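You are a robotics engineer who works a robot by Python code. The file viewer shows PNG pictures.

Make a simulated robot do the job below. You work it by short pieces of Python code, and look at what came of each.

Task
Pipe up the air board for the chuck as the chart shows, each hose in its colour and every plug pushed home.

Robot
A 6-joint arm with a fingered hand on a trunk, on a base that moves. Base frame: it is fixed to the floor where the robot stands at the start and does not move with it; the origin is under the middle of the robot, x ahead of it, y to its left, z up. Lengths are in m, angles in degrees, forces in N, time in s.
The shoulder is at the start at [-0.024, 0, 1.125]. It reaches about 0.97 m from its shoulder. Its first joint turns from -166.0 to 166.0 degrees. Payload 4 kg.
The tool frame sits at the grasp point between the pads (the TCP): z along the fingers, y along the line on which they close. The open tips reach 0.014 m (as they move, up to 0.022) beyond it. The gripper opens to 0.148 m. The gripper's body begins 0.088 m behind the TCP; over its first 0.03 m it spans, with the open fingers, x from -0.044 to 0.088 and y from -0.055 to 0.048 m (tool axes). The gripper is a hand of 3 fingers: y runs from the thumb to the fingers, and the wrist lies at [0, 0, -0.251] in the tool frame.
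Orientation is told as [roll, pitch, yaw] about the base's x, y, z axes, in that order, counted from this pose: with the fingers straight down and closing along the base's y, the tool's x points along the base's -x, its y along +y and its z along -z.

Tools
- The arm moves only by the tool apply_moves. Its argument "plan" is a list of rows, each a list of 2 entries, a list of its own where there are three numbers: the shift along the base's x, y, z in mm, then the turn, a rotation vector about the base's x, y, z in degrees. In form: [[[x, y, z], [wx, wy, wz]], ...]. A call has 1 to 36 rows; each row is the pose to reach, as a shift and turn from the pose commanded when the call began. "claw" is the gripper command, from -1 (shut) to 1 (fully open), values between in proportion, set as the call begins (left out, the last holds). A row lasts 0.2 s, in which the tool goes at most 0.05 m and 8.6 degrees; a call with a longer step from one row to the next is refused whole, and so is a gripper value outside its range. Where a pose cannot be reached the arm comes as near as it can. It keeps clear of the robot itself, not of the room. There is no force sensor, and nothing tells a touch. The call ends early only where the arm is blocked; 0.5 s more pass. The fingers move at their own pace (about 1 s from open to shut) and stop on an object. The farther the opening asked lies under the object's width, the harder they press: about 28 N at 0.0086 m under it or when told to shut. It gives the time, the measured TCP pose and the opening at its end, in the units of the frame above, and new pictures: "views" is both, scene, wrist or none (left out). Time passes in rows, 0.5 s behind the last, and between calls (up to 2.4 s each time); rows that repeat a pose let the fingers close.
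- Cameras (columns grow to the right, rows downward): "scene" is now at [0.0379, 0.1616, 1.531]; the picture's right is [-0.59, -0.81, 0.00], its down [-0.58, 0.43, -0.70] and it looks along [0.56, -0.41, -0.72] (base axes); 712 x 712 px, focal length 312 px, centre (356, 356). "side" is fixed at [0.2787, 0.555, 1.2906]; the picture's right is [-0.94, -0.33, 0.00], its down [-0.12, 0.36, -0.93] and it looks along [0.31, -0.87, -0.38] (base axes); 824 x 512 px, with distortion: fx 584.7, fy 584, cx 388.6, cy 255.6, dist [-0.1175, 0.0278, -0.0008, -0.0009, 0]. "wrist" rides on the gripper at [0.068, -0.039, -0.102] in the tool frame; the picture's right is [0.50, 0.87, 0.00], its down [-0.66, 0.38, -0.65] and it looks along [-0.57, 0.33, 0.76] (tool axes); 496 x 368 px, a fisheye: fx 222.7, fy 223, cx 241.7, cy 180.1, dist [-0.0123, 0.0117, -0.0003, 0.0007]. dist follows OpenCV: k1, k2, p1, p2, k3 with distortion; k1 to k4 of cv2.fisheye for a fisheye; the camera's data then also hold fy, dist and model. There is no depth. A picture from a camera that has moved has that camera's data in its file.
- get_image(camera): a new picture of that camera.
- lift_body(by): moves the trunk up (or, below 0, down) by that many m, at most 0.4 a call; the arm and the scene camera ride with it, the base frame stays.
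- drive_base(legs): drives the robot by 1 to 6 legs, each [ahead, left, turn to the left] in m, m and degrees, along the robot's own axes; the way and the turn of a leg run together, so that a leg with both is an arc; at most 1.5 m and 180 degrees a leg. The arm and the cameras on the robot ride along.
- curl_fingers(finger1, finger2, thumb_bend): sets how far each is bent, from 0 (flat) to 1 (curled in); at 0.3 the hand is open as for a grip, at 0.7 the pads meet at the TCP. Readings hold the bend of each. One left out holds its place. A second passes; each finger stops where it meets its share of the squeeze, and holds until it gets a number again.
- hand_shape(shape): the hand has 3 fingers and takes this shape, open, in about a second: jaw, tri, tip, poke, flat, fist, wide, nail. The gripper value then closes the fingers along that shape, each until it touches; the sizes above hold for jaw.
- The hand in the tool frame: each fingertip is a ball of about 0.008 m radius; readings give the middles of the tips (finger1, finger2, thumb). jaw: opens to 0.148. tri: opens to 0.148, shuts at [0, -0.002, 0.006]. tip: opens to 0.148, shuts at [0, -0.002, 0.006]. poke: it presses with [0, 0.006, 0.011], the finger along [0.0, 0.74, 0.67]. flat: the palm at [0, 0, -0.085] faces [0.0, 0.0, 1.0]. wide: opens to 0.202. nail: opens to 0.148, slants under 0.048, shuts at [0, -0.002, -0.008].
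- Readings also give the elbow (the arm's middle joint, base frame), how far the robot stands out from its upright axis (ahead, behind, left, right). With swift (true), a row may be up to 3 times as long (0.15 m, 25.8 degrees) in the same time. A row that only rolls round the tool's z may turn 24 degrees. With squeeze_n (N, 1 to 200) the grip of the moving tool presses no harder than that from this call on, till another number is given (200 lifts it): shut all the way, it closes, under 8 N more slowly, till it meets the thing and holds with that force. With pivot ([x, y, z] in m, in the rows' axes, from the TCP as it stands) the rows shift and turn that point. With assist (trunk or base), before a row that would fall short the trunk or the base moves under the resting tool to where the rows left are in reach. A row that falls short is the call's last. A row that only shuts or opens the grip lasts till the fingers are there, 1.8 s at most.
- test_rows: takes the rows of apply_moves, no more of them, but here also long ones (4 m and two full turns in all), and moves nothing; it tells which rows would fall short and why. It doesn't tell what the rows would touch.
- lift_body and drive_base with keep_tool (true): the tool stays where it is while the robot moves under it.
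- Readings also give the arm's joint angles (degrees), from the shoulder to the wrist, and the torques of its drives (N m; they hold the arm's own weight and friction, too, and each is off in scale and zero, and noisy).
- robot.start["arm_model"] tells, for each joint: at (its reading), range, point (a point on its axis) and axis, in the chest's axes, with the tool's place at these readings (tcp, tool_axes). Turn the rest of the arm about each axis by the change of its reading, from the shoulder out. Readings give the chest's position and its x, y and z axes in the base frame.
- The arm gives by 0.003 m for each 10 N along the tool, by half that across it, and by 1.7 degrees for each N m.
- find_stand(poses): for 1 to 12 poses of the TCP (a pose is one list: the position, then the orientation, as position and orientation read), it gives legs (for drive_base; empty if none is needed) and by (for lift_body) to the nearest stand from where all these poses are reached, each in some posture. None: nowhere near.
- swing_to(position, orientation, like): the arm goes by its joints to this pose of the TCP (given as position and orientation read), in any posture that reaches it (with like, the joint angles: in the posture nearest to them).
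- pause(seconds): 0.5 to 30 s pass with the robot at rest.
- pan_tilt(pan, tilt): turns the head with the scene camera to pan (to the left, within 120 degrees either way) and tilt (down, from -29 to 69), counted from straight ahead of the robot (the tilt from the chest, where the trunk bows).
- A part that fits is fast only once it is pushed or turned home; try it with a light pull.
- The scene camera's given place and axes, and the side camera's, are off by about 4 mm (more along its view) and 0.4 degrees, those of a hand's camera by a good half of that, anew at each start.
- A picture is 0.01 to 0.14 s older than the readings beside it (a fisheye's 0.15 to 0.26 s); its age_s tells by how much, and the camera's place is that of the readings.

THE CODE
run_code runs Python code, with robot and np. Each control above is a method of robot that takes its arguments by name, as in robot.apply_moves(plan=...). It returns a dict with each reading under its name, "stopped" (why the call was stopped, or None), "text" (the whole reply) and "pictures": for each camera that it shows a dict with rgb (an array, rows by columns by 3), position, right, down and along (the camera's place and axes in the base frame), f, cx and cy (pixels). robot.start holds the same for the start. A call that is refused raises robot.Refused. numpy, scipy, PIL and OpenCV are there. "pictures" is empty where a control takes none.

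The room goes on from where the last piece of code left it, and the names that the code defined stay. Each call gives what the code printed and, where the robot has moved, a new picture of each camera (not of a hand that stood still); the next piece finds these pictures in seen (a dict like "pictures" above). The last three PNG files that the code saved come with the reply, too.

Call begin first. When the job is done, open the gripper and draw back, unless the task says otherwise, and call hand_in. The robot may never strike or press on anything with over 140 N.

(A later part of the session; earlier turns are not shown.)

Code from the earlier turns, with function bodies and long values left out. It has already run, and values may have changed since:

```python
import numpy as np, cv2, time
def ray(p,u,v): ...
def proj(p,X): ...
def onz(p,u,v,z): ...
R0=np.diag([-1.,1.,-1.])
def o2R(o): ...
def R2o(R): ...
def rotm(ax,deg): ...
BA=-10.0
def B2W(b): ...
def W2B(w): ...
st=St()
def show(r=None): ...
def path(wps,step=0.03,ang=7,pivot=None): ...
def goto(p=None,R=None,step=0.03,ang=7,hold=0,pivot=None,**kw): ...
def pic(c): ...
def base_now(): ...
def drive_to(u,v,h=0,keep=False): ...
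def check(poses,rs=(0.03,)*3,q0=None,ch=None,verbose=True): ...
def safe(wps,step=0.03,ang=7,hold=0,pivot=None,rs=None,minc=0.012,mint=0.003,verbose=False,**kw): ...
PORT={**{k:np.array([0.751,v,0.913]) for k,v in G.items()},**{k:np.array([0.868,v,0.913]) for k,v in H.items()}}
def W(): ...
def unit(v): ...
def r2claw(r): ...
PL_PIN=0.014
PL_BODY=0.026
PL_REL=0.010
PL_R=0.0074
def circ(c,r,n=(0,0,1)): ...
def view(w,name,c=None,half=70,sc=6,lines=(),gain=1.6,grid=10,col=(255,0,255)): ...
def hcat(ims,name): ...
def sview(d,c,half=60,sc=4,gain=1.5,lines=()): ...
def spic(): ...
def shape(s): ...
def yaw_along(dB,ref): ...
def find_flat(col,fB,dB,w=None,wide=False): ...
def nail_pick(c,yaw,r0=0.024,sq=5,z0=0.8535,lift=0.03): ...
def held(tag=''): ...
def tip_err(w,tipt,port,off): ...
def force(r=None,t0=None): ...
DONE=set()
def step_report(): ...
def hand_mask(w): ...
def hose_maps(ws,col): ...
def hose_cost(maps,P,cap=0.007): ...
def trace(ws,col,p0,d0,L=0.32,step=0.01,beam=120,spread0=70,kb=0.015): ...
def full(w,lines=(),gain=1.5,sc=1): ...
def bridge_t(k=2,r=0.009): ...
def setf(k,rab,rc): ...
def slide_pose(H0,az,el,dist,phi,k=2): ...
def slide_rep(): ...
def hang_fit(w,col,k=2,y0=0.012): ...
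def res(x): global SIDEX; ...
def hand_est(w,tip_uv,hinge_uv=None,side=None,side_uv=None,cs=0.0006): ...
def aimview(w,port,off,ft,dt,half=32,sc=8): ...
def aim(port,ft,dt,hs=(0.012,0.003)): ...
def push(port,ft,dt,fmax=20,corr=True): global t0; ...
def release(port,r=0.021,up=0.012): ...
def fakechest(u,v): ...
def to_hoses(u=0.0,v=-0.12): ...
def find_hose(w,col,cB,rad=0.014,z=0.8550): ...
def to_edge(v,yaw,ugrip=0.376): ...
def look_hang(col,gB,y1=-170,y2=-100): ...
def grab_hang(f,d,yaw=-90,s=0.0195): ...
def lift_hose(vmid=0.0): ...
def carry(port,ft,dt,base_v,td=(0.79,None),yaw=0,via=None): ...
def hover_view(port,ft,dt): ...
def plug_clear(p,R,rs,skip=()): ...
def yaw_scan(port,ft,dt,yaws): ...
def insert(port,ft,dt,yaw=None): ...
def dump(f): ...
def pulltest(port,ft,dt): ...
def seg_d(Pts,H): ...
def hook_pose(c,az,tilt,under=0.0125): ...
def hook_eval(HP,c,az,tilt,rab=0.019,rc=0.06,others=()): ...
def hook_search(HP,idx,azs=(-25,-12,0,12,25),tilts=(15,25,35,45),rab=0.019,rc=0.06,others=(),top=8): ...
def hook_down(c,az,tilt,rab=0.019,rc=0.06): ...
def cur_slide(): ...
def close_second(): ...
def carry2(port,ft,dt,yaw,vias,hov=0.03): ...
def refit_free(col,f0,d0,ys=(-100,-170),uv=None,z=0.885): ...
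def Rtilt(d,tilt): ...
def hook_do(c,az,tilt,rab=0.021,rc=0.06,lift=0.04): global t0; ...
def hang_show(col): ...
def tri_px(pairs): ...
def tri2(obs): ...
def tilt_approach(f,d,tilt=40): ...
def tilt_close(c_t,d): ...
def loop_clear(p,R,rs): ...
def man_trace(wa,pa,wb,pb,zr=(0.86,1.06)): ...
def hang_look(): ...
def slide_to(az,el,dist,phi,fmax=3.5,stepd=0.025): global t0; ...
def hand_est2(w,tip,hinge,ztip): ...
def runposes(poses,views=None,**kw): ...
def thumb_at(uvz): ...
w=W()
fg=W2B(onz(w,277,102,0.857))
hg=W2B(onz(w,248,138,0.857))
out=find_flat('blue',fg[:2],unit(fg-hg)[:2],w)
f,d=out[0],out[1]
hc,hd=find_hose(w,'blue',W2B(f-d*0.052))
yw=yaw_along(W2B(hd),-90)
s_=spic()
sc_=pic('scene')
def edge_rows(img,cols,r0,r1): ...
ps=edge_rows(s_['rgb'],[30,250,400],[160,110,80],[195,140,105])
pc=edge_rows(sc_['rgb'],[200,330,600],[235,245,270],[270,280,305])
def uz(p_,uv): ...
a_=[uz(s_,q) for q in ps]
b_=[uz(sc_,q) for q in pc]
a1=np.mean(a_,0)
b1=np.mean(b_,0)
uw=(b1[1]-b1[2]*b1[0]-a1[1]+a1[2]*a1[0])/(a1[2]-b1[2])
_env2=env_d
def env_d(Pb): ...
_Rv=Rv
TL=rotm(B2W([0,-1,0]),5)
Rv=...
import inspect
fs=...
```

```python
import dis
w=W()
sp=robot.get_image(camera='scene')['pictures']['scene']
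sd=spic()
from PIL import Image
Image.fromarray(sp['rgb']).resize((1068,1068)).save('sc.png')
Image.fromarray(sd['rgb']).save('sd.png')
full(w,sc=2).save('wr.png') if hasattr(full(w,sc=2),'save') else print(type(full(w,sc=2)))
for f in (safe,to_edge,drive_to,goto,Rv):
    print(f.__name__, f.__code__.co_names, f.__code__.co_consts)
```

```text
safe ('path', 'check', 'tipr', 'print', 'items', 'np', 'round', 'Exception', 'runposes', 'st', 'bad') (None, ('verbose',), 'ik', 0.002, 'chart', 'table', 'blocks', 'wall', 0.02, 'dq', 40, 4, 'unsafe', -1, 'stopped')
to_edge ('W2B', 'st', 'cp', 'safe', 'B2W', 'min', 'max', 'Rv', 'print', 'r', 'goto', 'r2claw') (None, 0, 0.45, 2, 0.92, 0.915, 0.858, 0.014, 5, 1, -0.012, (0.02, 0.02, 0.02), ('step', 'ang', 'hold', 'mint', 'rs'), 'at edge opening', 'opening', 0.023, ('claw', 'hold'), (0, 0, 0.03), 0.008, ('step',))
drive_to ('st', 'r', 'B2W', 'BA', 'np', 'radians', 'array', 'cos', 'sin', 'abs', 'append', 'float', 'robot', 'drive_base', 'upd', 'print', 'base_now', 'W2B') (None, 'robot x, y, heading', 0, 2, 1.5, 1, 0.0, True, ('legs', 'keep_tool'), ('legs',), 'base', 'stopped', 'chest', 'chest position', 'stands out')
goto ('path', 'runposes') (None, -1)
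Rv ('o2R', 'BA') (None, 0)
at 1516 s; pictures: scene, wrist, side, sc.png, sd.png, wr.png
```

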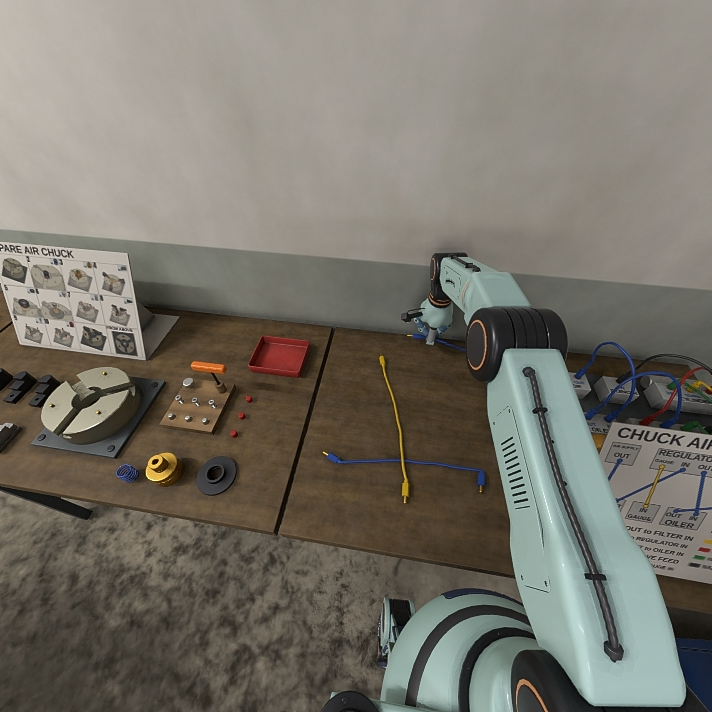

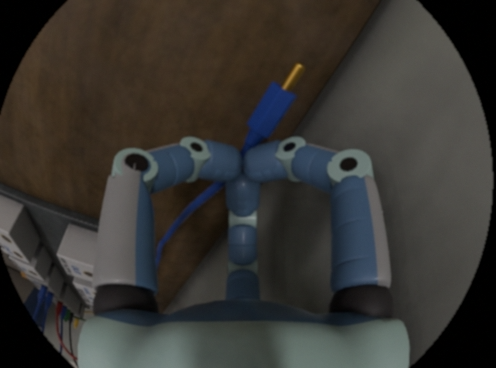

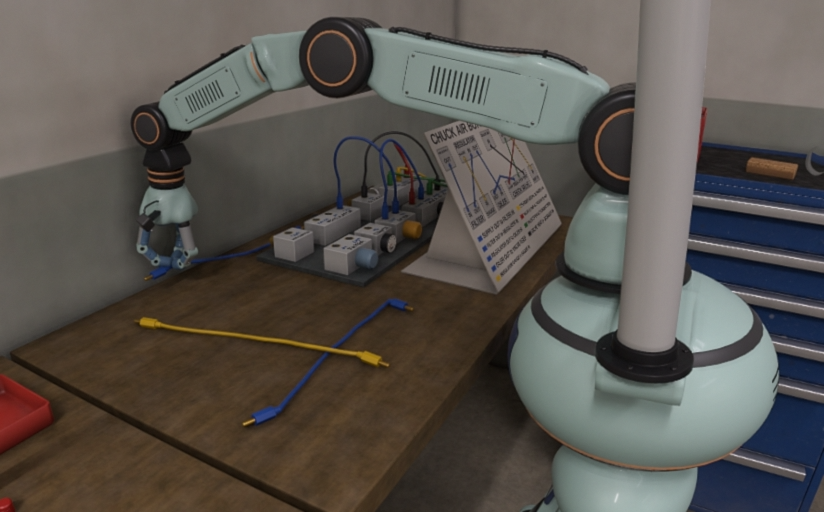

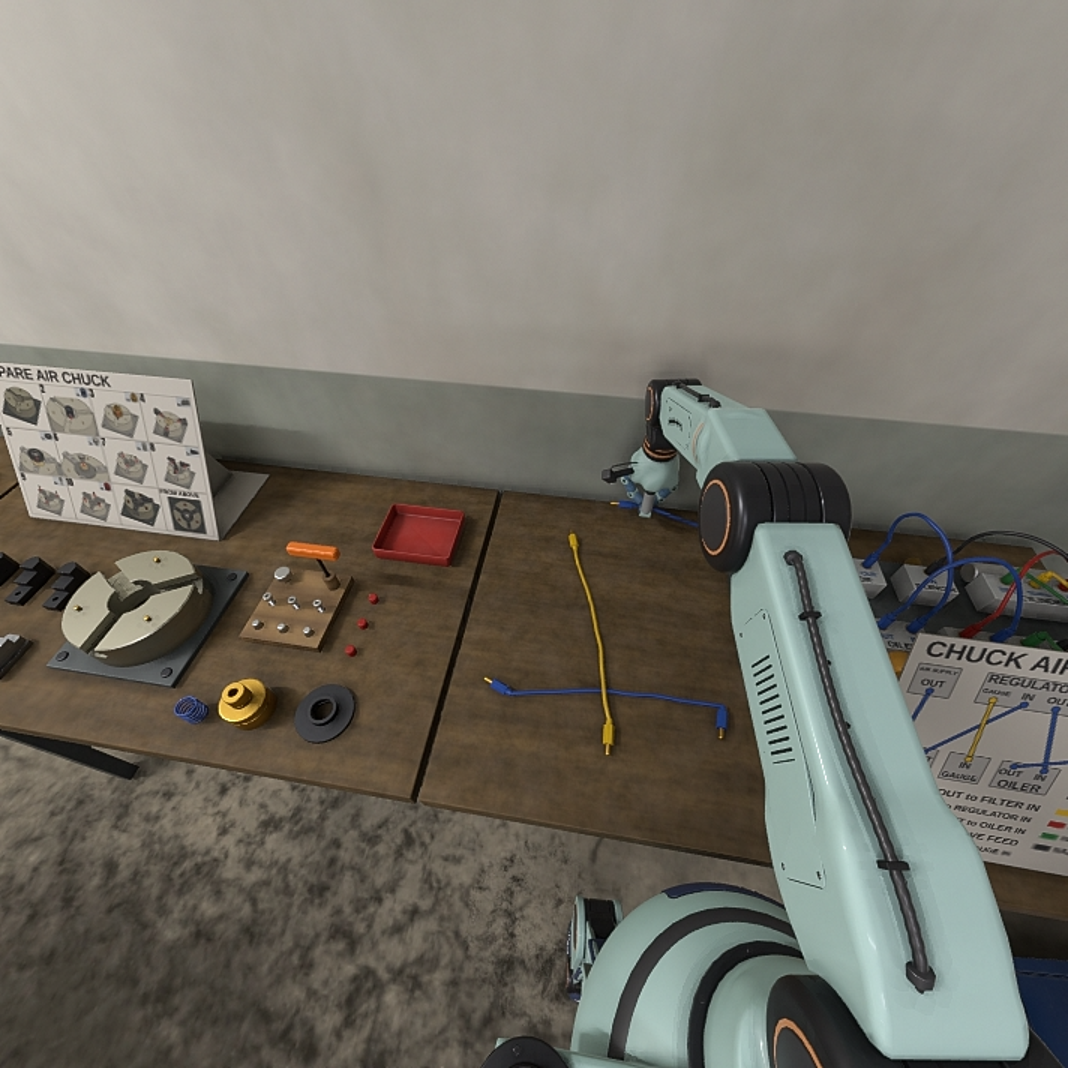

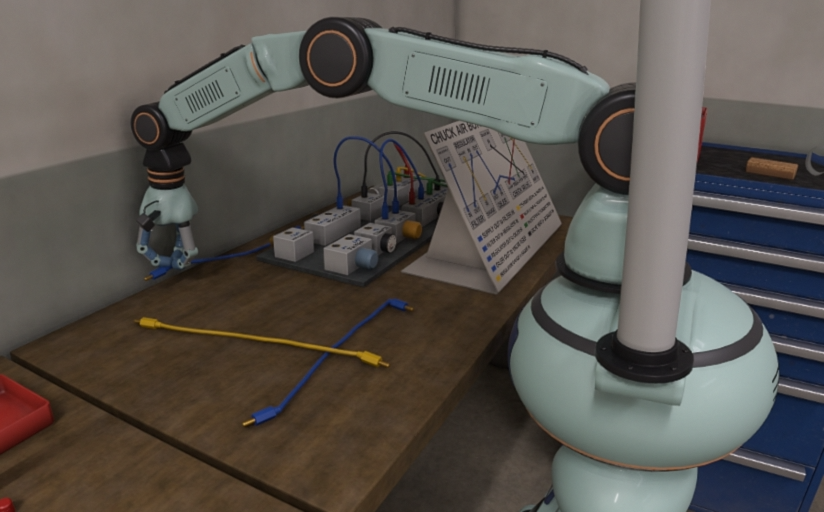

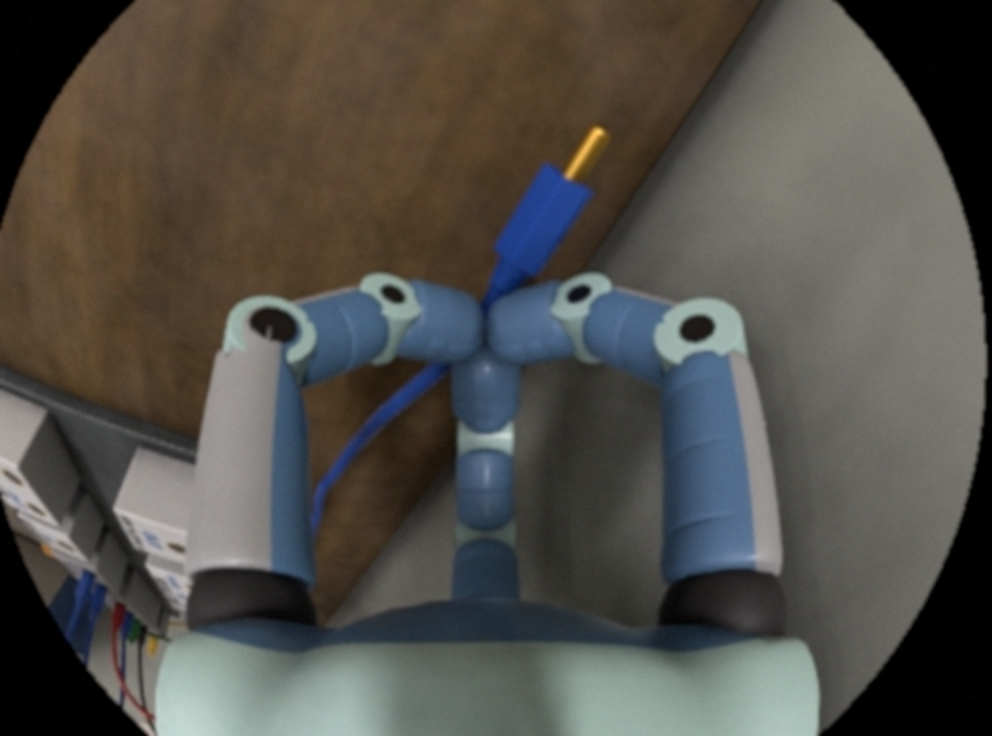

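```python
R0=st['cR'] if 'cR' in st else None
print(st.keys())
safe([(B2W([0.958,0.04,0.90]),R0),(B2W([0.93,0.11,0.91]),Rv(-85))],step=0.02,ang=4,rs=(0.02,)*3)
held()
safe([(B2W([0.86,0.09,0.91]),Rv(-50)),(B2W([0.78,0.02,0.91]),Rv(-20))],step=0.02,ang=6,rs=(0.02,)*3)
held(); show()
```

```text
Traceback (most recent call last):
  File "code187", line 1, in <module>
    R0=st['cR'] if 'cR' in st else None
                   ^^^^^^^^^^
TypeError: argument of type 'St' is not iterable
at 1516 s; pictures: none, as the robot has not moved
```

```python
print(vars(st).keys())
R0=st.cR
safe([(B2W([0.958,0.04,0.90]),R0),(B2W([0.93,0.11,0.91]),Rv(-85))],step=0.02,ang=4,rs=(0.02,)*3)
held()
safe([(B2W([0.86,0.09,0.91]),Rv(-50)),(B2W([0.78,0.02,0.91]),Rv(-20))],step=0.02,ang=6,rs=(0.02,)*3)
held(); show()
```

```text
dict_keys(['r', 'p', 'R', 'q', 'cp', 'cR', 'bad', 'w', 'pv', 'off', 'e', 'dep', 'ims', 'hv', 'col'])
{'chart': np.float64(0.1584), 'table': np.float64(0.0262), 'blocks': np.float64(0.1644), 'wall': np.float64(0.0059), 'mast': np.float64(0.1105), 'dome': np.float64(0.5464), 'ik': np.float64(0.0002), 'dq': np.float64(4.5139), 'marg': np.float64(17.9576), 'qend': array([-20.7677,  77.372 ,   0.    ,  19.9576,  -5.954 ,  81.2259, 122.4964])}
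Traceback (most recent call last):
  File "code188", line 3, in <module>
    safe([(B2W([0.958,0.04,0.90]),R0),(B2W([0.93,0.11,0.91]),Rv(-85))],step=0.02,ang=4,rs=(0.02,)*3)
    ~~~~^^^^^^^^^^^^^^^^^^^^^^^^^^^^^^^^^^^^^^^^^^^^^^^^^^^^^^^^^^^^^^^^^^^^^^^^^^^^^^^^^^^^^^^^^^^^
Exception: unsafe
at 1516 s; pictures: none, as the robot has not moved
```

```python
print(BA, R2o(Rv(-85)), R2o(_Rv(-85)), R2o(st.cR), R2o(st.R), W2B(st.cp), st.q)
dump(Rv); dump(_Rv)
P=path([(B2W([0.958,0.04,0.90]),st.cR),(B2W([0.93,0.11,0.91]),Rv(-85))],0.02,4)
for p,R in P: print(np.round(W2B(p),3),np.round(R2o(R),1))
print(base_now())
```

```text
-10.0 [  0.   0. -95.] [  0.   0. -95.] [0. 0. 0.] [-0.1761  0.1325  0.2213] [ 0.9767 -0.0378  0.8899] [-7.3 68.1  0.  42.1 -1.6 61.  13.4]
o2R + NULL 0 0 yaw BA <binary_op +> <build_list> ()1 <return_value>
o2R + NULL 0 0 yaw BA <binary_op +> <build_list> ()1 <return_value>
[ 0.973 -0.022  0.892] [0. 0. 0.]
[ 0.969 -0.007  0.894] [0. 0. 0.]
[0.965 0.009 0.896] [0. 0. 0.]
[0.962 0.024 0.898] [0. 0. 0.]
[0.958 0.04  0.9  ] [0. 0. 0.]
[0.957 0.043 0.9  ] [ 0.  0. -4.]
[0.956 0.046 0.901] [ 0.   0.  -7.9]
[0.955 0.049 0.901] [  0.    0.  -11.9]
[0.953 0.052 0.902] [  0.    0.  -15.8]
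[0.952 0.055 0.902] [  0.    0.  -19.8]
[0.951 0.058 0.903] [  0.    0.  -23.8]
[0.95  0.06  0.903] [  0.    0.  -27.7]
[0.949 0.063 0.903] [  0.    0.  -31.7]
[0.948 0.066 0.904] [  0.    0.  -35.6]
[0.946 0.069 0.904] [  0.    0.  -39.6]
[0.945 0.072 0.905] [  0.    0.  -43.5]
[0.944 0.075 0.905] [  0.    0.  -47.5]
[0.943 0.078 0.905] [  0.    0.  -51.5]
[0.942 0.081 0.906] [  0.    0.  -55.4]
[0.941 0.084 0.906] [  0.    0.  -59.4]
[0.939 0.087 0.907] [  0.    0.  -63.3]
[0.938 0.09  0.907] [  0.    0.  -67.3]
[0.937 0.093 0.908] [  0.    0.  -71.2]
[0.936 0.095 0.908] [  0.    0.  -75.2]
[0.935 0.098 0.908] [  0.    0.  -79.2]
[0.934 0.101 0.909] [  0.    0.  -83.1]
[0.932 0.104 0.909] [  0.    0.  -87.1]
[0.931 0.107 0.91 ] [  0.   0. -91.]
[0.93 0.11 0.91] [  0.   0. -95.]
(array([ 0.2714, -0.1383]), 0.9000000000000004)
at 1516 s; pictures: none, as the robot has not moved
```

```python
dump(o2R); dump(R2o)
R0=np.diag([-1.,1.,-1.])
print(R2o(st.R),R2o(st.cR),R2o(Rv(-85)))
import types,builtins
def gl_names(code):
    s=set()
    for ins in dis.get_instructions(code):
        if ins.opname in('LOAD_GLOBAL','STORE_GLOBAL'): s.add(ins.argval)
    for c in code.co_consts:
        if isinstance(c,types.CodeType): s|=gl_names(c)
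    return s
G={}
for k,v in list(globals().items()):
    if inspect.isfunction(v) and v.__globals__ is globals():
        for n in gl_names(v.__code__):
            if not hasattr(builtins,n) and not inspect.isfunction(globals().get(n)): G.setdefault(n,[]).append(k)
for n in sorted(G): print(n,type(globals().get(n)).__name__,G[n][:6])
```

```text
Rot from_euler 'xyz' o True ('degrees',) ()3 as_matrix + NULL|self ()0 R0 <binary_op @> <return_value>
Rot from_matrix R R0 T <binary_op @> ()1 as_euler + NULL|self 'xyz' True ('degrees',) ()2 <return_value>
[   4.9    0.2 -104.4] [   4.9837    0.4038 -104.6211] [  0.   0. -95.]
AM dict ['fk_chest']
AT ndarray ['fk_chest']
AX ndarray ['fk_chest']
BA float ['v', 'base_now', 'drive_to', 'Rv', 'f', 'yaw_of']
BLK list ['_env2']
C list ['px']
CH_A ndarray ['_env_old']
CH_B ndarray ['_env_old']
CH_R ndarray ['_env_old']
CP ndarray ['cal', 'toolcam', 'finger_mask', 'hand_mask']
CP0 ndarray ['mkcam', 'cal']
CR ndarray ['cal', 'toolcam']
CR0 ndarray ['mkcam', 'cal']
D0 dict ['res']
DONE set ['localize', 'plug_clear', 'insert']
FD ndarray ['hand_spheres', 'Rgrasp', 'pinch_t', 'finger_mask', 'hand_mask', 'bridge_t']
H0 ndarray ['slide_rep', 'cur_slide', 'slide_to', 'close_second', 'carry2']
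Image module ['crop', 'hcat', 'snap2', 'topgrid', 'insert']
ImageDraw module ['crop', 'view', 'topgrid', 'full']
JI list ['fk_chest', 'ik', 'check', 'force', 'step_report']
LOOPS dict ['loop_clear']
P1 ndarray ['step_report']
PL_BODY float ['plug_lines', 'plug_sd']
PL_PIN float ['plug_lines', 'inhand']
PL_R float ['plug_lines']
PL_REL float ['plug_lines']
PORT dict ['collect', 'localize', 'tip_err', 'aimview', 'push', 'pulltest']
PT ndarray ['fk_chest']
R ndarray ['thumb_at']
R0 ndarray ['o2R', 'R2o']
RB ndarray ['B2W', 'W2B']
RNG ndarray ['ik', 'check']
Rot type ['o2R', 'R2o', 'rotm', 'ik', 'interp', 'torows']
S0 dict ['a']
SIDEX ndarray ['res', 'scal']
TZ float ['_env_old']
UP ndarray ['find_flat', 'aimview']
Xs2 list ['res']
cv2 module ['ray', 'topview', 'rectify', 'find_port', 'cmask', 'poly_sd']
dis module ['dump', 'gl_names']
ims list ['snap', 'snap2']
names list ['collect']
ndi module ['find_port', 'hose_maps', 'hose_cost', 'find_hose', 'look_hang']
np module ['crop', 'camR', 'ray', 'proj', 'tri', 'topview']
off ndarray ['step_report']
robot Robot ['runposes', 'pic', 'wpic', 'drive_to', 'curl', 'shape']
st St ['upd', 'show', 'torows', 'runposes', 'path', 'checkposes']
t0 ndarray ['step_report', 'slide_rep', 'push', 'pulltest', 'slide_to', 'hook_do']
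th ndarray ['thumb_at']
tipt ndarray ['step_report']
types module ['gl_names']
us2 list ['res']
wa dict ['tri_px']
wb dict ['tri_px']
ws list ['snap']
at 1516 s; pictures: none, as the robot has not moved
```

```python
safe([(B2W([0.958,0.04,0.90]),st.cR),(B2W([0.93,0.11,0.91]),Rv(-85))],step=0.02,ang=4,rs=(0.02,)*3)
held()
safe([(B2W([0.86,0.09,0.91]),Rv(-50)),(B2W([0.78,0.02,0.91]),Rv(-20))],step=0.02,ang=6,rs=(0.02,)*3)
held(); show()
```

```text
held  c [ 0.1 -0.3 -6.2] rad 9.7 open 0.0001
held  c [ 0.1 -0.3 -6.4] rad 9.7 open 0.0001
t 1521.5 B [0.7794 0.0226 0.9117] ori [0.1, -0.2, -30.4] open 0.0001 bend [0.73, 0.73, 0.63] q [-16.1, 41.4, 0.0, 95.4, -1.8, 39.3, -51.2] stop None
at 1522 s; pictures: scene, wrist, side
```

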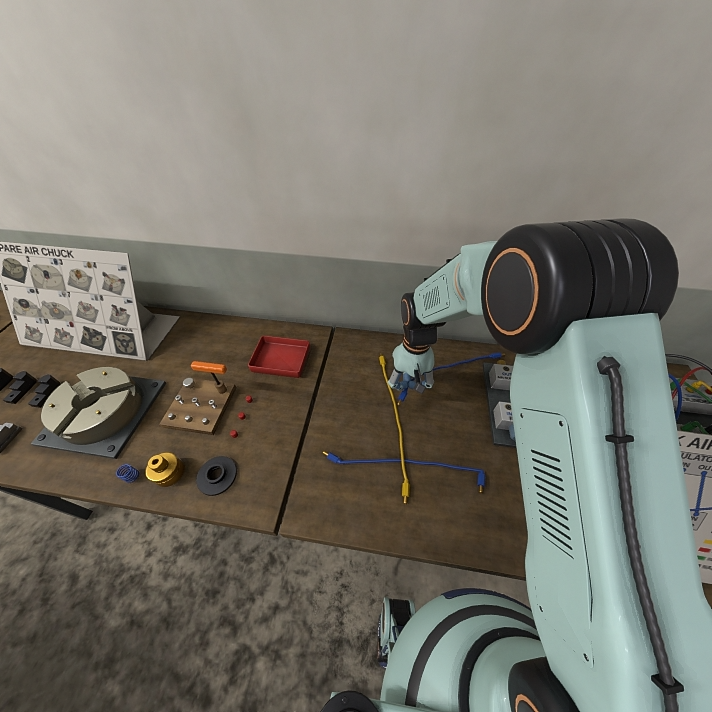

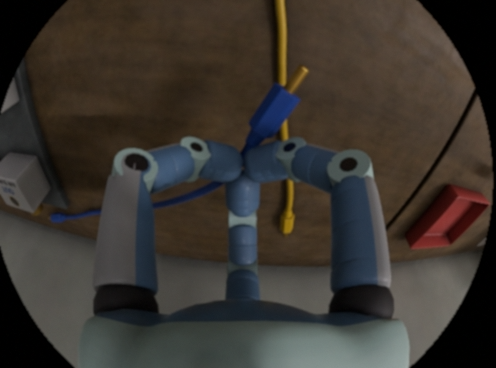

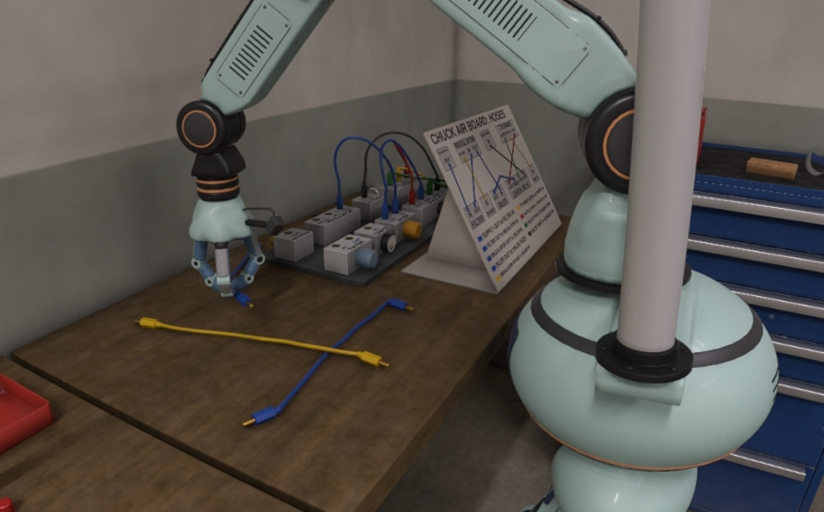

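```python
drive_to(0.12,-0.13,0,keep=True); show()
safe([(B2W([0.66,-0.04,0.915]),Rv(0))],step=0.02,ang=6,rs=(0.02,)*3)
held()
drive_to(0.0,-0.12,0,keep=True); show()
dump(to_edge)
```

```text
base (array([ 0.1221, -0.1256]), 1.0999999999999996) None chest [ 0.0861 -0.1307  1.1695] [0.73, 0.26, 0.334, 0.26]
t 1525.1 B [0.7861 0.0201 0.9119] ori [0.0, -0.1, -29.8] open 0.0001 bend [0.73, 0.73, 0.63] q [-11.7, 63.0, 0.0, 49.2, -1.0, 63.8, -57.0] stop None
held  c [ 0.1 -0.3 -6.4] rad 9.7 open 0.0001
base (array([-0.0018, -0.1247]), 0.8000000000000007) None chest [-0.0393 -0.1257  1.1695] [0.719, 0.26, 0.334, 0.26]
t 1530.1 B [ 0.6575 -0.0416  0.9168] ori [0.2, 0.1, -10.4] open 0.0001 bend [0.73, 0.73, 0.63] q [-6.2, 59.2, 0.0, 56.4, -0.2, 60.4, -82.4] stop None

 W2B + NULL st cp ()1 =>pB 
 safe + NULL B2W + NULL min + NULL pB 0 <binary_subscr> 0.45 ()2 v max + NULL pB 2 <binary_subscr> 0.92 ()2 <build_list> ()1 Rv + NULL yaw ()1 <build_tuple> B2W + NULL ugrip, v 0.915 <build_list> ()1 Rv + NULL yaw ()1 <build_tuple> B2W + NULL ugrip, v 0.858 <build_list> ()1 Rv + NULL yaw ()1 <build_tuple> <build_list> 0.014 5 1 -0.012 (0.02, 0.02, 0.02) ('step', 'ang', 'hold', 'mint', 'rs') ()6 
 print + NULL 'at edge opening' st r 'opening' <binary_subscr> ()2 
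 goto + NULL r2claw + NULL 0.023 ()1 2 ('claw', 'hold') ()2 goto + NULL st cp <build_list> (0, 0, 0.03) <list_extend> <binary_op +> 0.008 ('step',) ()2 <return_const None>
at 1530 s; pictures: scene, wrist, side
```

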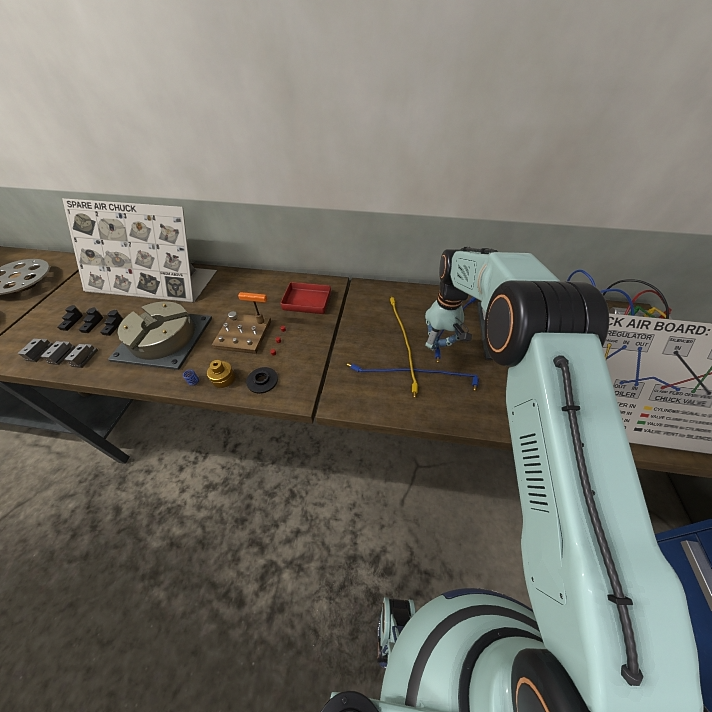

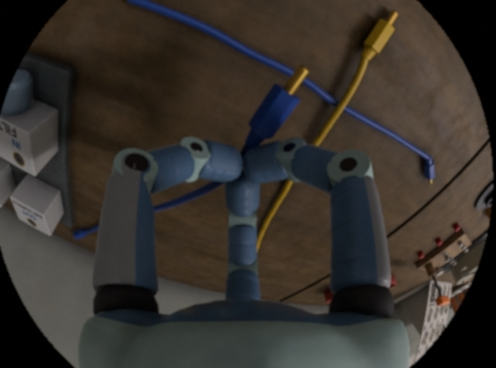

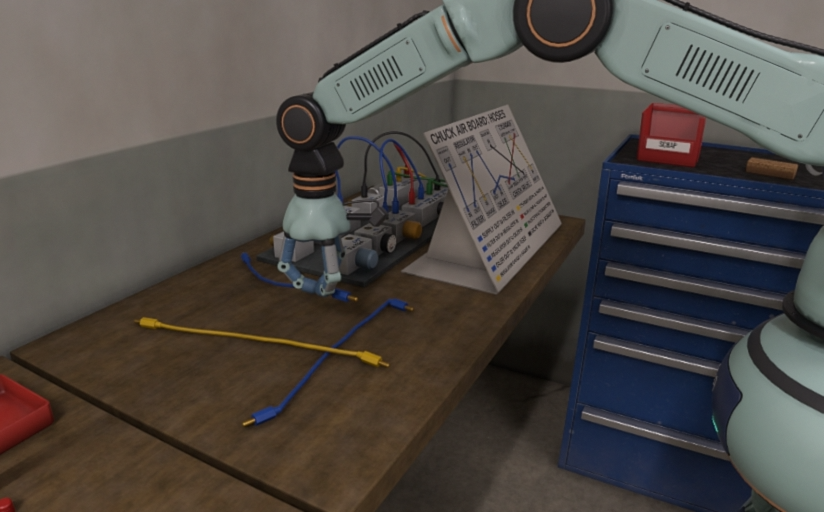

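```python
to_edge(-0.07,0)
shape('jaw')
show()
sd=spic()
sview(sd,B2W([0.36,-0.07,0.83]),half=80,sc=5).save('sd.png')
dump(look_hang); dump(tilt_approach); dump(tilt_close)
```

```text
at edge opening 0.0001
t 1539.5 B [ 0.3761 -0.0707  0.8869] ori [0.1, -0.1, -9.8] open 0.1442 bend [0.31, 0.31, 0.32] q [-7.0, 30.7, 0.0, 127.4, -0.9, 17.8, -81.4] stop None

 <make_cell dn> 
 shape + NULL 'jaw' ()1 <build_list> =>ws 
 y1, y2 <build_tuple> <get_iter> <for_iter to L2> =>y 
 safe + NULL B2W + NULL gB 0 <binary_subscr> 0.008 <binary_op +> gB 1 <binary_subscr> 0.885 <build_list> ()1 Rv + NULL y ()1 <build_tuple> <build_list> 3 (0.082, 0.082, 0.082) ('hold', 'rs') ()3 ws append + NULL|self W + NULL ()0 ()1 <jump_backward to L1> 
 <end_for> 
 B2W + NULL gB ()1 =>g None =>best, ws <get_iter> w <swap> <build_list> <swap> <get_iter> <for_iter to L4> =>w cmask + NULL w 'rgb' <binary_subscr> col ()2 0 <binary_subscr> <list_append> <jump_backward to L3> <end_for> =>M =>w M <get_iter> m <swap> <build_list> <swap> <get_iter> <for_iter to L6> =>m cv2 GaussianBlur + NULL|self m astype + NULL|self np float32 ()1 (0, 0) 3 ()3 <list_append> <jump_backward to L5> <end_for> =>M =>m 
 np stack + NULL|self np meshgrid + NULL|self np arange + NULL|self -0.03 0.031 0.002 ()3 np arange + NULL|self -0.05 0.051 0.002 ()3 np arange + NULL|self -0.03 0.031 0.003 ()3 'ij' ('indexing',) ()4 -1 ()2 reshape + NULL|self -1 3 ()2 =>G, g B2W + NULL G ()1 <binary_op +> =>P 0 =>sc 
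 zip + NULL ws, M ()2 <get_iter> <for_iter to L10> <unpack_sequenc> =>w, m 
 ((0.004, 1), (0.013, 1), (0.022, 1), (-0.02, -0.7)) <get_iter> <for_iter to L9> <unpack_sequenc> =>dz, wt 
 np clip + NULL|self proj + NULL w, P 0 0 dz <build_list> <binary_op +> ()2 0 495 367 <build_list> ()3 =>q sc, wt ndi map_coordinates + NULL|self m q None None <build_slice> 1 <build_tuple> <binary_subscr> q None None <build_slice> 0 <build_tuple> <binary_subscr> <build_list> 1 ('order',) ()3 <binary_op *> <binary_op +> =>sc <jump_backward to L8> 
 <end_for> <jump_backward to L7> 
 <end_for> 
 P np argmax + NULL|self sc ()1 <binary_subscr> =>f0 np array + NULL|self <build_list> (0, 0, -1.0) <list_extend> ()1 =>dn 
 fit_plug + NULL ws, col f0 dn dn <build_tuple> <code object <lambda> at 0x7f08f752b4b0, file "<string>", line 11> <make_function> <set_function_a closure> ((2.0, 10), (1.0, 7), (0.7, 5)) ('iters',) ()6 <unpack_sequenc> =>f =>d =>e print + NULL 'hang' W2B + NULL f ()1 W2B + NULL d ()1 'e %.2f' e <binary_op %> ()4 
 plug_lines + NULL f d B2W + NULL <build_list> (1, 0, 0) <list_extend> ()1 ()3 =>L ws st =>hv col st =>col 
 ws <get_iter> w <swap> <build_list> <swap> <get_iter> <for_iter to L12> =>w view + NULL w None proj + NULL w f ()2 50 4 L 2.0 ('c', 'half', 'sc', 'lines', 'gain') ()7 <list_append> <jump_backward to L11> <end_for> <swap> =>w sview + NULL spic + NULL ()0 f 50 4 L ('lines',) ()5 <build_list> <binary_op +> st =>ims hcat + NULL st ims 'a.png' ()2 f d <build_tuple> <return_value> 
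 <swap> 
 <swap> =>w <reraise> 
 <swap> 
 <swap> =>m <reraise> 
 <swap> 
 <swap> =>w <reraise>

 Rtilt + NULL d, tilt ()2 =>R, f d 0.0195 <binary_op *> <binary_op -> =>c 
 c, R np array + NULL|self <build_list> (0, -0.002, 0.005) <list_extend> ()1 <binary_op @> <binary_op -> =>p 
 safe + NULL p <build_list> (0, 0, 0.07) <list_extend> <binary_op +> R <build_tuple> <build_list> r2claw + NULL 0.023 ()1 3 0.06 <build_list> 3 <binary_op *> 8 ('claw', 'hold', 'rs', 'squeeze_n') ()5 
 safe + NULL p B2W + NULL <build_list> (-0.004, 0, 0.02) <list_extend> ()1 <binary_op +> R <build_tuple> p, R <build_tuple> <build_list> 0.006 2 0.023 <build_list> 3 <binary_op *> 0.002 ('step', 'hold', 'rs', 'mint') ()5 
 W + NULL ()0 =>w0, w0 'tR' <binary_subscr> T c, w0 'tp' <binary_subscr> <binary_op -> <binary_op @> =>c_t print + NULL 'centre in tool' c_t 1000 <binary_op *> round + NULL|self 1 ()1 ()2 
 hcat + NULL view + NULL w0 None (242, 152) 60 5 1.8 plug_lines + NULL f, d B2W + NULL <build_list> (0, 1, 0) <list_extend> ()1 ()3 ('c', 'half', 'sc', 'gain', 'lines') ()7 sview + NULL spic + NULL ()0 st p 50 5 ()4 <build_list> 'a.png' ()2 
 w0, c_t <build_tuple> <return_value>

 goto + NULL st cp st cR c_t np array + NULL|self <build_list> (0, -0.0005, 0.0062) <list_extend> ()1 <binary_op -> <binary_op @> <binary_op +> 0.004 1 ('step', 'hold') ()3 
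 goto + NULL -1 8 4 ('claw', 'squeeze_n', 'hold') ()3 held + NULL ()0 
 goto + NULL 25 3 ('squeeze_n', 'hold') ()2 held + NULL ()0 W + NULL ()0 =>w1 
 W2B + NULL st cp ()1 =>pB 
 safe + NULL B2W + NULL pB 0 <binary_subscr> pB 1 <binary_subscr> 0.01 <binary_op +> pB 2 <binary_subscr> 0.05 <binary_op +> <build_list> ()1 Rtilt + NULL d 25 ()2 <build_tuple> B2W + NULL pB 0 <binary_subscr> 0.01 <binary_op +> pB 1 <binary_subscr> 0.02 <binary_op +> pB 2 <binary_subscr> 0.09 <binary_op +> <build_list> ()1 Rv + NULL -90 ()1 <build_tuple> <build_list> 0.008 4 2 ('step', 'ang', 'hold') ()4 held + NULL ()0 
 W + NULL ()0 =>w 
 hcat + NULL view + NULL w1 None (242, 156) 45 5 1.8 ('c', 'half', 'sc', 'gain') ()6 view + NULL w None (242, 156) 36 9 2 5 ('c', 'half', 'sc', 'gain', 'grid') ()7 sview + NULL spic + NULL ()0 st p 45 5 ()4 <build_list> 'a.png' ()2 
 w <return_value>
at 1540 s; pictures: scene, wrist, side, sd.png
```

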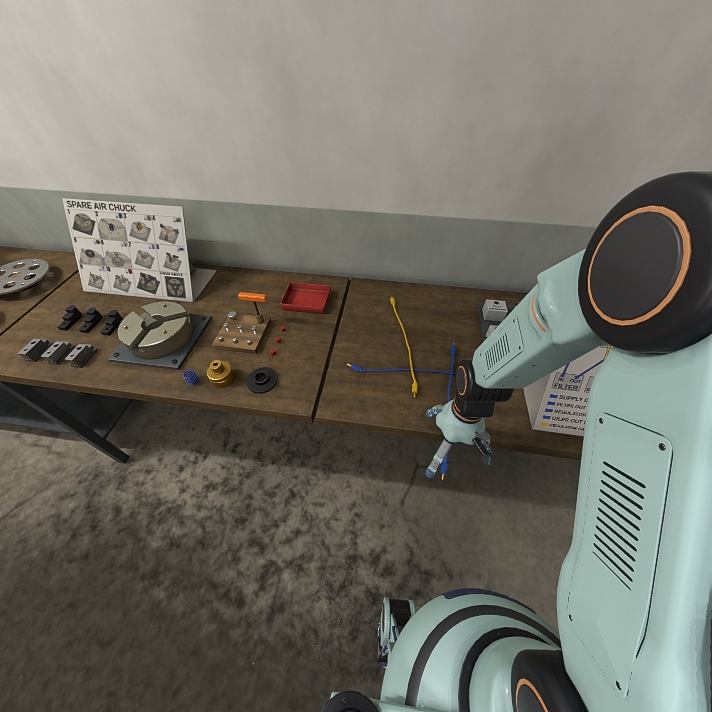

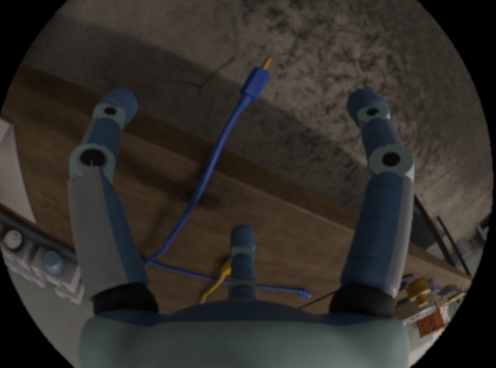

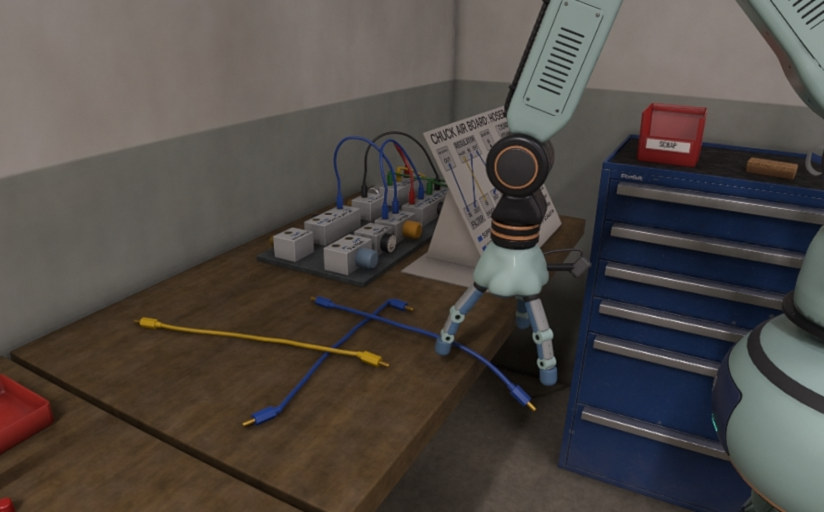

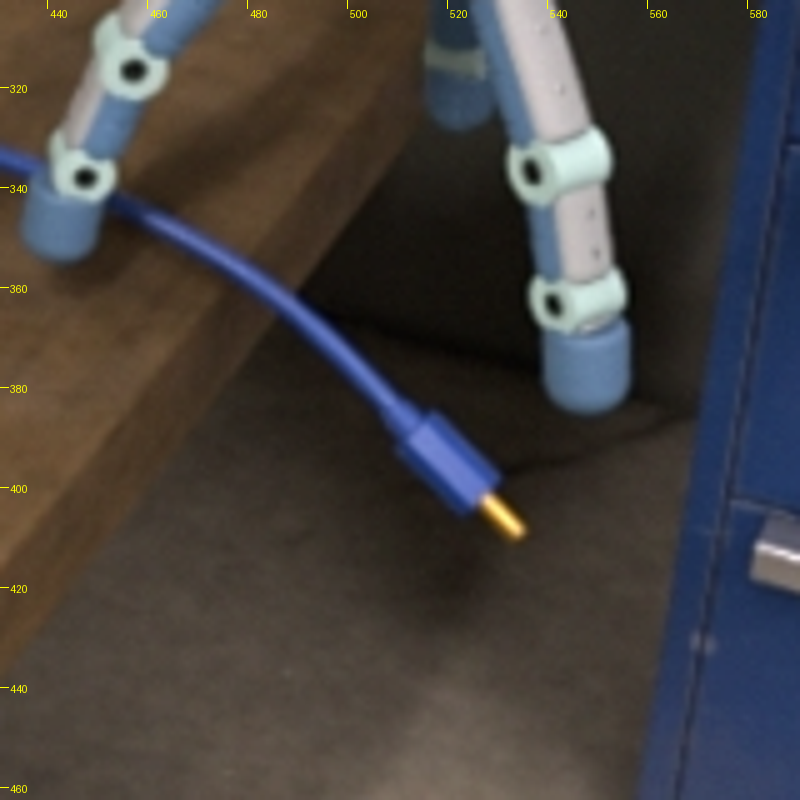

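```python
VW=[]
for yy in (-100,-170):
    safe([(B2W([0.355,-0.07,0.885]),Rv(yy))],hold=3,rs=(0.082,)*3); VW.append(W())
g_=B2W([0.335,-0.07,0.81])
sd=spic()
hcat([view(x_,None,c=proj(x_,g_),half=45,sc=7,gain=2.0,grid=5) for x_ in VW],'a.png')
for x_ in VW: print(proj(x_,g_))
```

```text
[220.9077 105.7378]
[225.711  128.2454]
at 1547 s; pictures: scene, wrist, side, a.png
```

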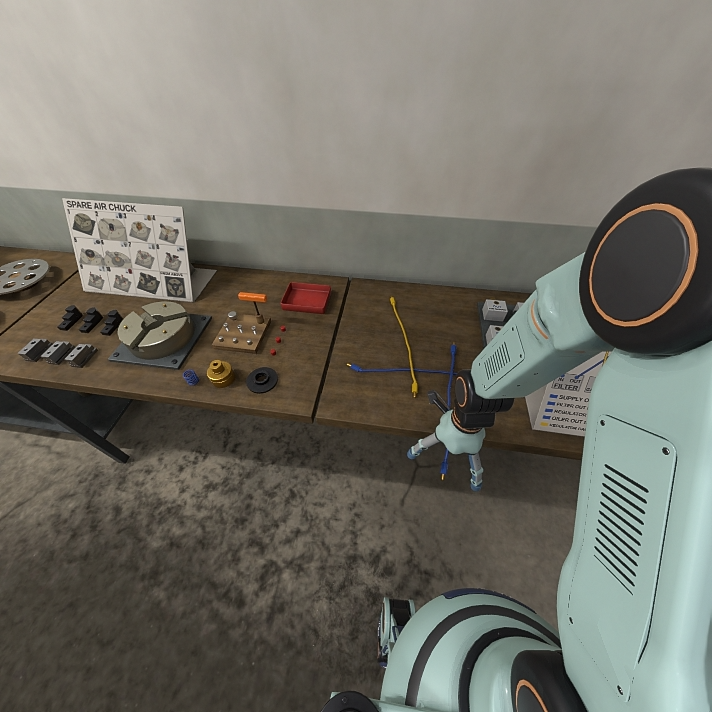

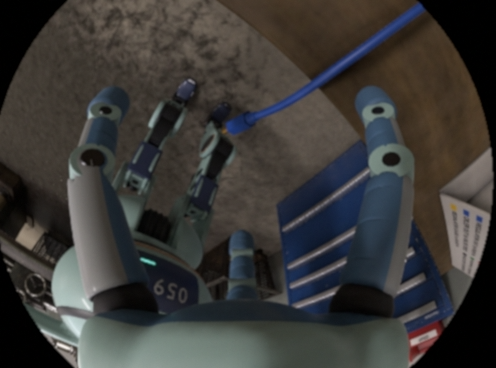

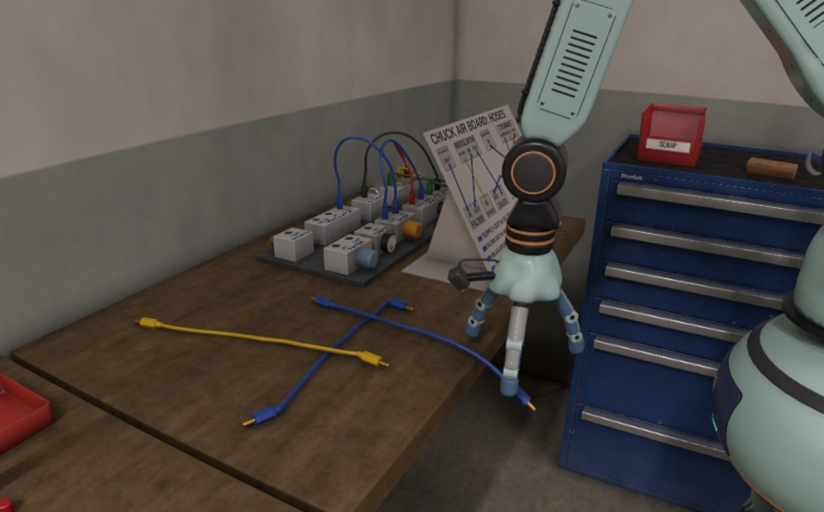

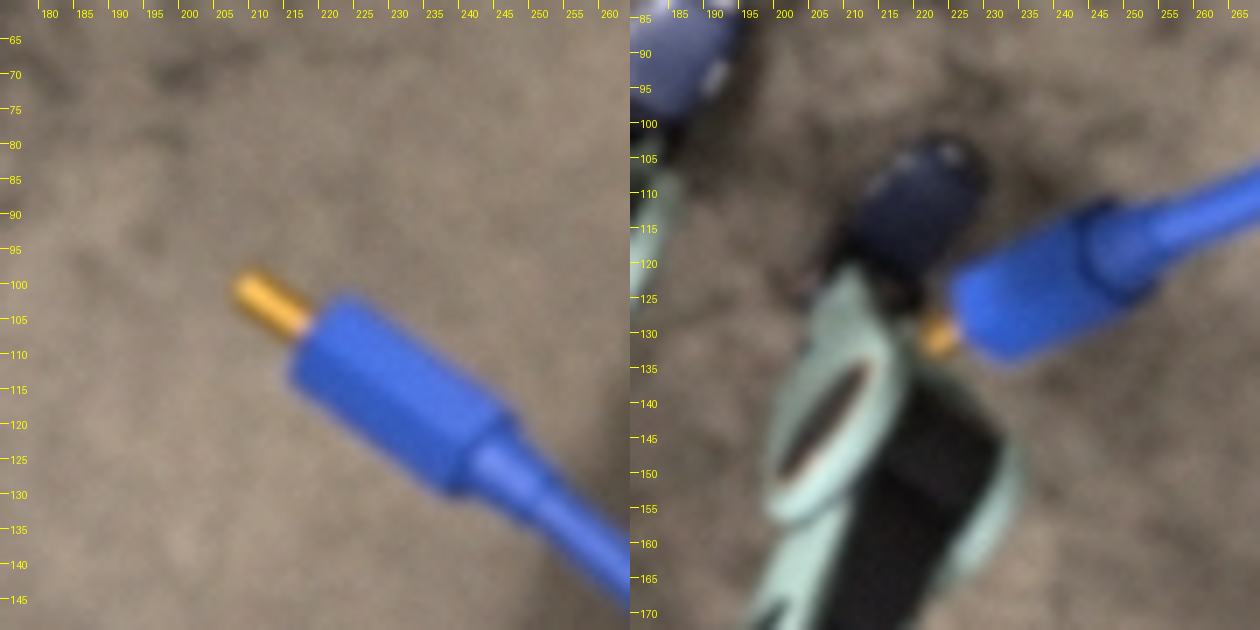

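```python
dump(tri2)
Tt=tri2([(VW[0],(209.0,100.0)),(VW[1],(222.7,131.0))])
Hn=tri2([(VW[0],(252.5,131.2)),(VW[1],(254.8,116.3))])
print(Tt,Hn)
```

```text
np zeros + NULL|self (3, 3) ()1 =>A np zeros + NULL|self 3 ()1 =>b 
 obs <get_iter> <for_iter to L4> <unpack_sequenc> =>w_ <unpack_sequenc> =>u_, v_ 
 ray + NULL w_, u_ v_ ()3 =>r_ unit + NULL np ndim + NULL|self r_ ()1 1 <compare_op bool(==)> <pop_jump_if_fa to L2> r_ <jump_forward to L3> r_ 1 <binary_subscr> ()1 =>r_ np array + NULL|self w_ 'position' <binary_subscr> ()1 =>o_ np eye + NULL|self 3 ()1 np outer + NULL|self r_, r_ ()2 <binary_op -> =>M, A M <binary_op +=> =>A, b M, o_ <binary_op @> <binary_op +=> =>b <jump_backward to L1> 
 <end_for> 
 np linalg solve + NULL|self A, b ()2 =>X, X obs <get_iter> w_ uv <swap> <build_list> <swap> <get_iter> <for_iter to L6> <unpack_sequenc> =>w_, uv np round + NULL|self proj + NULL w_, X ()2 uv <binary_op -> 1 ()2 tolist + NULL|self ()0 <list_append> <jump_backward to L5> <end_for> <swap> =>uv =>w_ <build_tuple> <return_value> 
 <swap> 
 <swap> =>uv =>w_ <reraise>
(array([ 0.3059, -0.1292,  0.7948]), [[0.1, -0.2], [0.1, 0.2]]) (array([ 0.3464, -0.1386,  0.8256]), [[-0.1, 0.1], [-0.1, -0.1]])
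at 1547 s; pictures: none, as the robot has not moved
```

```python
Tt=Tt[0];Hn=Hn[0]
pd=unit(Tt-Hn); pf=Tt-pd*0.0125
print(np.linalg.norm(Tt-Hn),W2B(pf),W2B(pd),np.degrees(np.arccos(-pd[2])))
dump(Rtilt)
for tl in (30,35,40):
    R_=Rtilt(pd,tl); c_=pf-pd*0.0195; p_=c_-R_@np.array([0,-0.002,0.005])
    print(tl,np.round(R2o(R_),1),{k_:np.round(v_,4) for k_,v_ in check(path([(p_+[0,0,0.07],R_),(p_,R_)]),rs=(0.023,)*3,verbose=False).items() if k_ in('table','ik','marg','dq')})
```

```text
0.05173561493434085 [ 0.3337 -0.0746  0.8022] [-0.8015  0.0436 -0.5965] 53.383263767705685

 W2B + NULL d ()1 =>dB unit + NULL dB <build_list> (1, 1, 0) <list_extend> <binary_op *> ()1 =>h 
 Rgrasp + NULL h, tilt 2 ()3 <return_value>
30 [ -30.     0.  -103.1] {'table': np.float64(0.007), 'ik': np.float64(0.0), 'dq': np.float64(15.061), 'marg': np.float64(17.4511)}
35 [ -35.    -0.  -103.1] {'table': np.float64(0.0012), 'ik': np.float64(0.0001), 'dq': np.float64(16.0718), 'marg': np.float64(17.7087)}
40 [ -40.    -0.  -103.1] {'table': np.float64(-0.0036), 'ik': np.float64(0.0001), 'dq': np.float64(15.966), 'marg': np.float64(17.8031)}
at 1547 s; pictures: none, as the robot has not moved
```

```python
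w0,c_t=tilt_approach(pf,pd,32); show()
```

```text
centre in tool [-0.4 -1.9  3.6]
t 1553.2 B [ 0.3531 -0.0752  0.8153] ori [-32.0, -0.1, -103.4] open 0.0287 bend [0.62, 0.62, 0.62] q [-3.9, 53.4, 0.0, 101.6, 5.0, 52.8, 4.1] stop None
at 1553 s; pictures: scene, wrist, side, a.png
```

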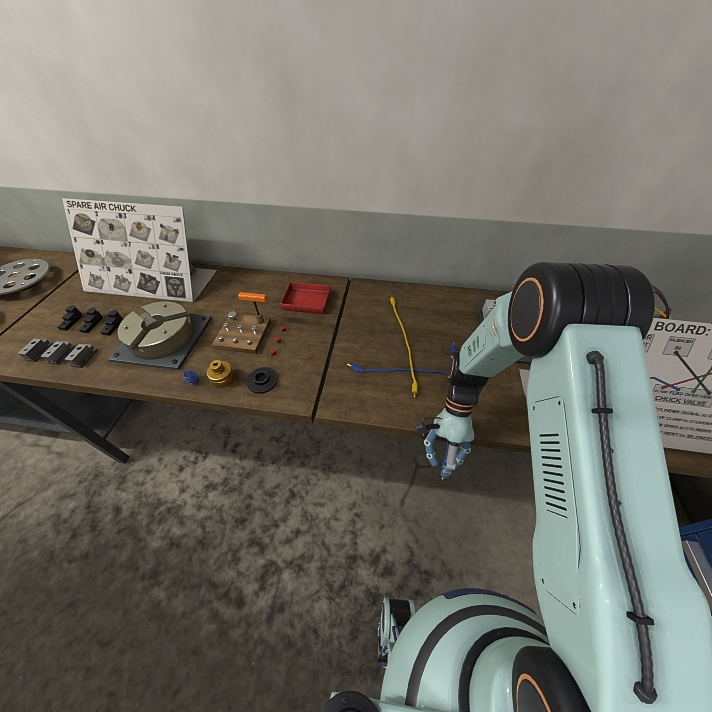

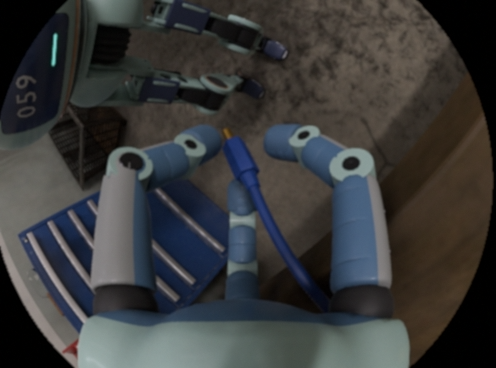

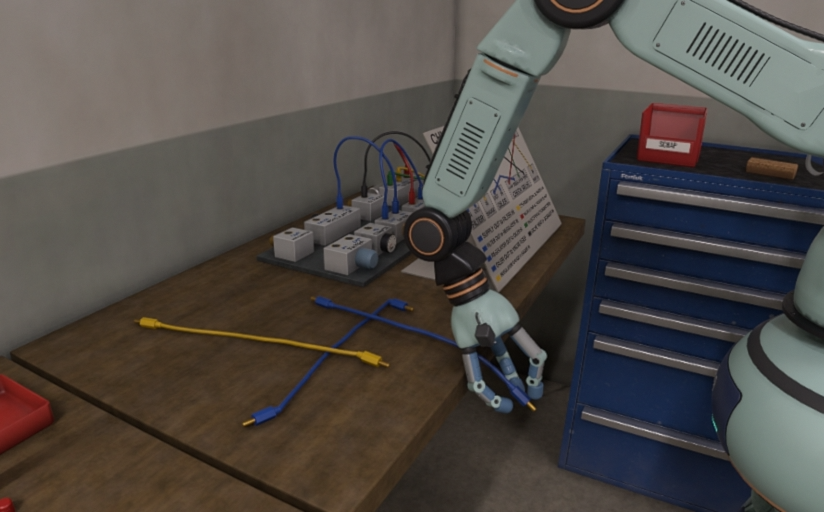

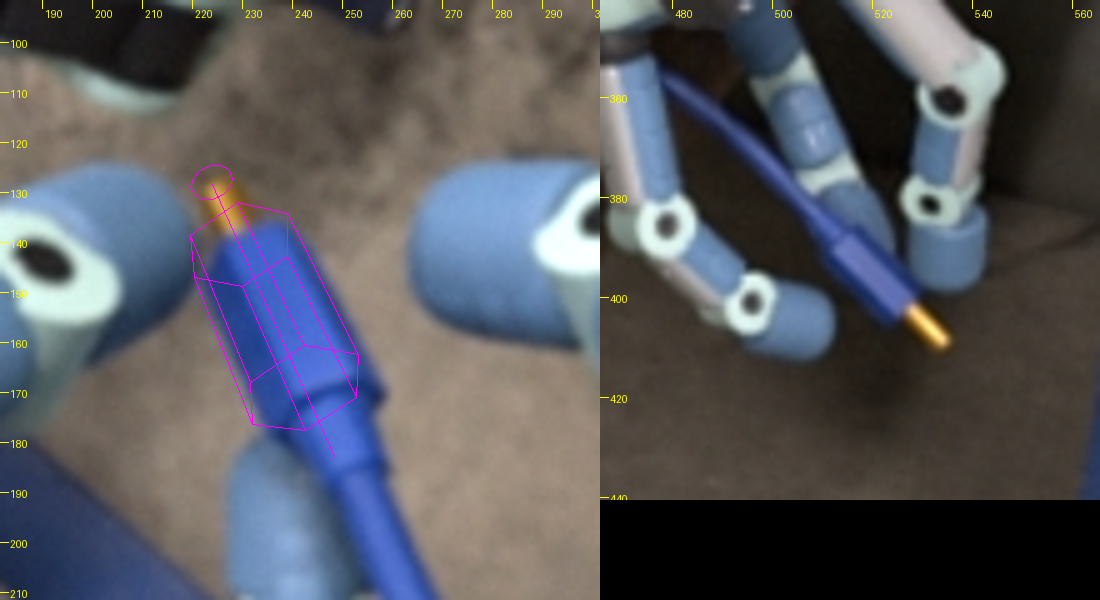

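```python
print(PL_PIN,PL_BODY,PL_REL,PL_R)
w=tilt_close(c_t,pd); show()
```

```text
0.014 0.026 0.01 0.0074
held  c [0.2 0.8 6.2] rad 12.1 open 0.0091
held  c [0.4 1.4 4.7] rad 12.3 open 0.0102
held  c [0.6 1.2 4.9] rad 12.2 open 0.0105
t 1560.5 B [ 0.3628 -0.0574  0.9095] ori [0.2, -0.1, -100.0] open 0.0105 bend [0.68, 0.68, 0.68] q [-9.5, 26.6, 0.0, 129.5, -2.2, 19.8, 12.4] stop None
at 1561 s; pictures: scene, wrist, side, a.png
```

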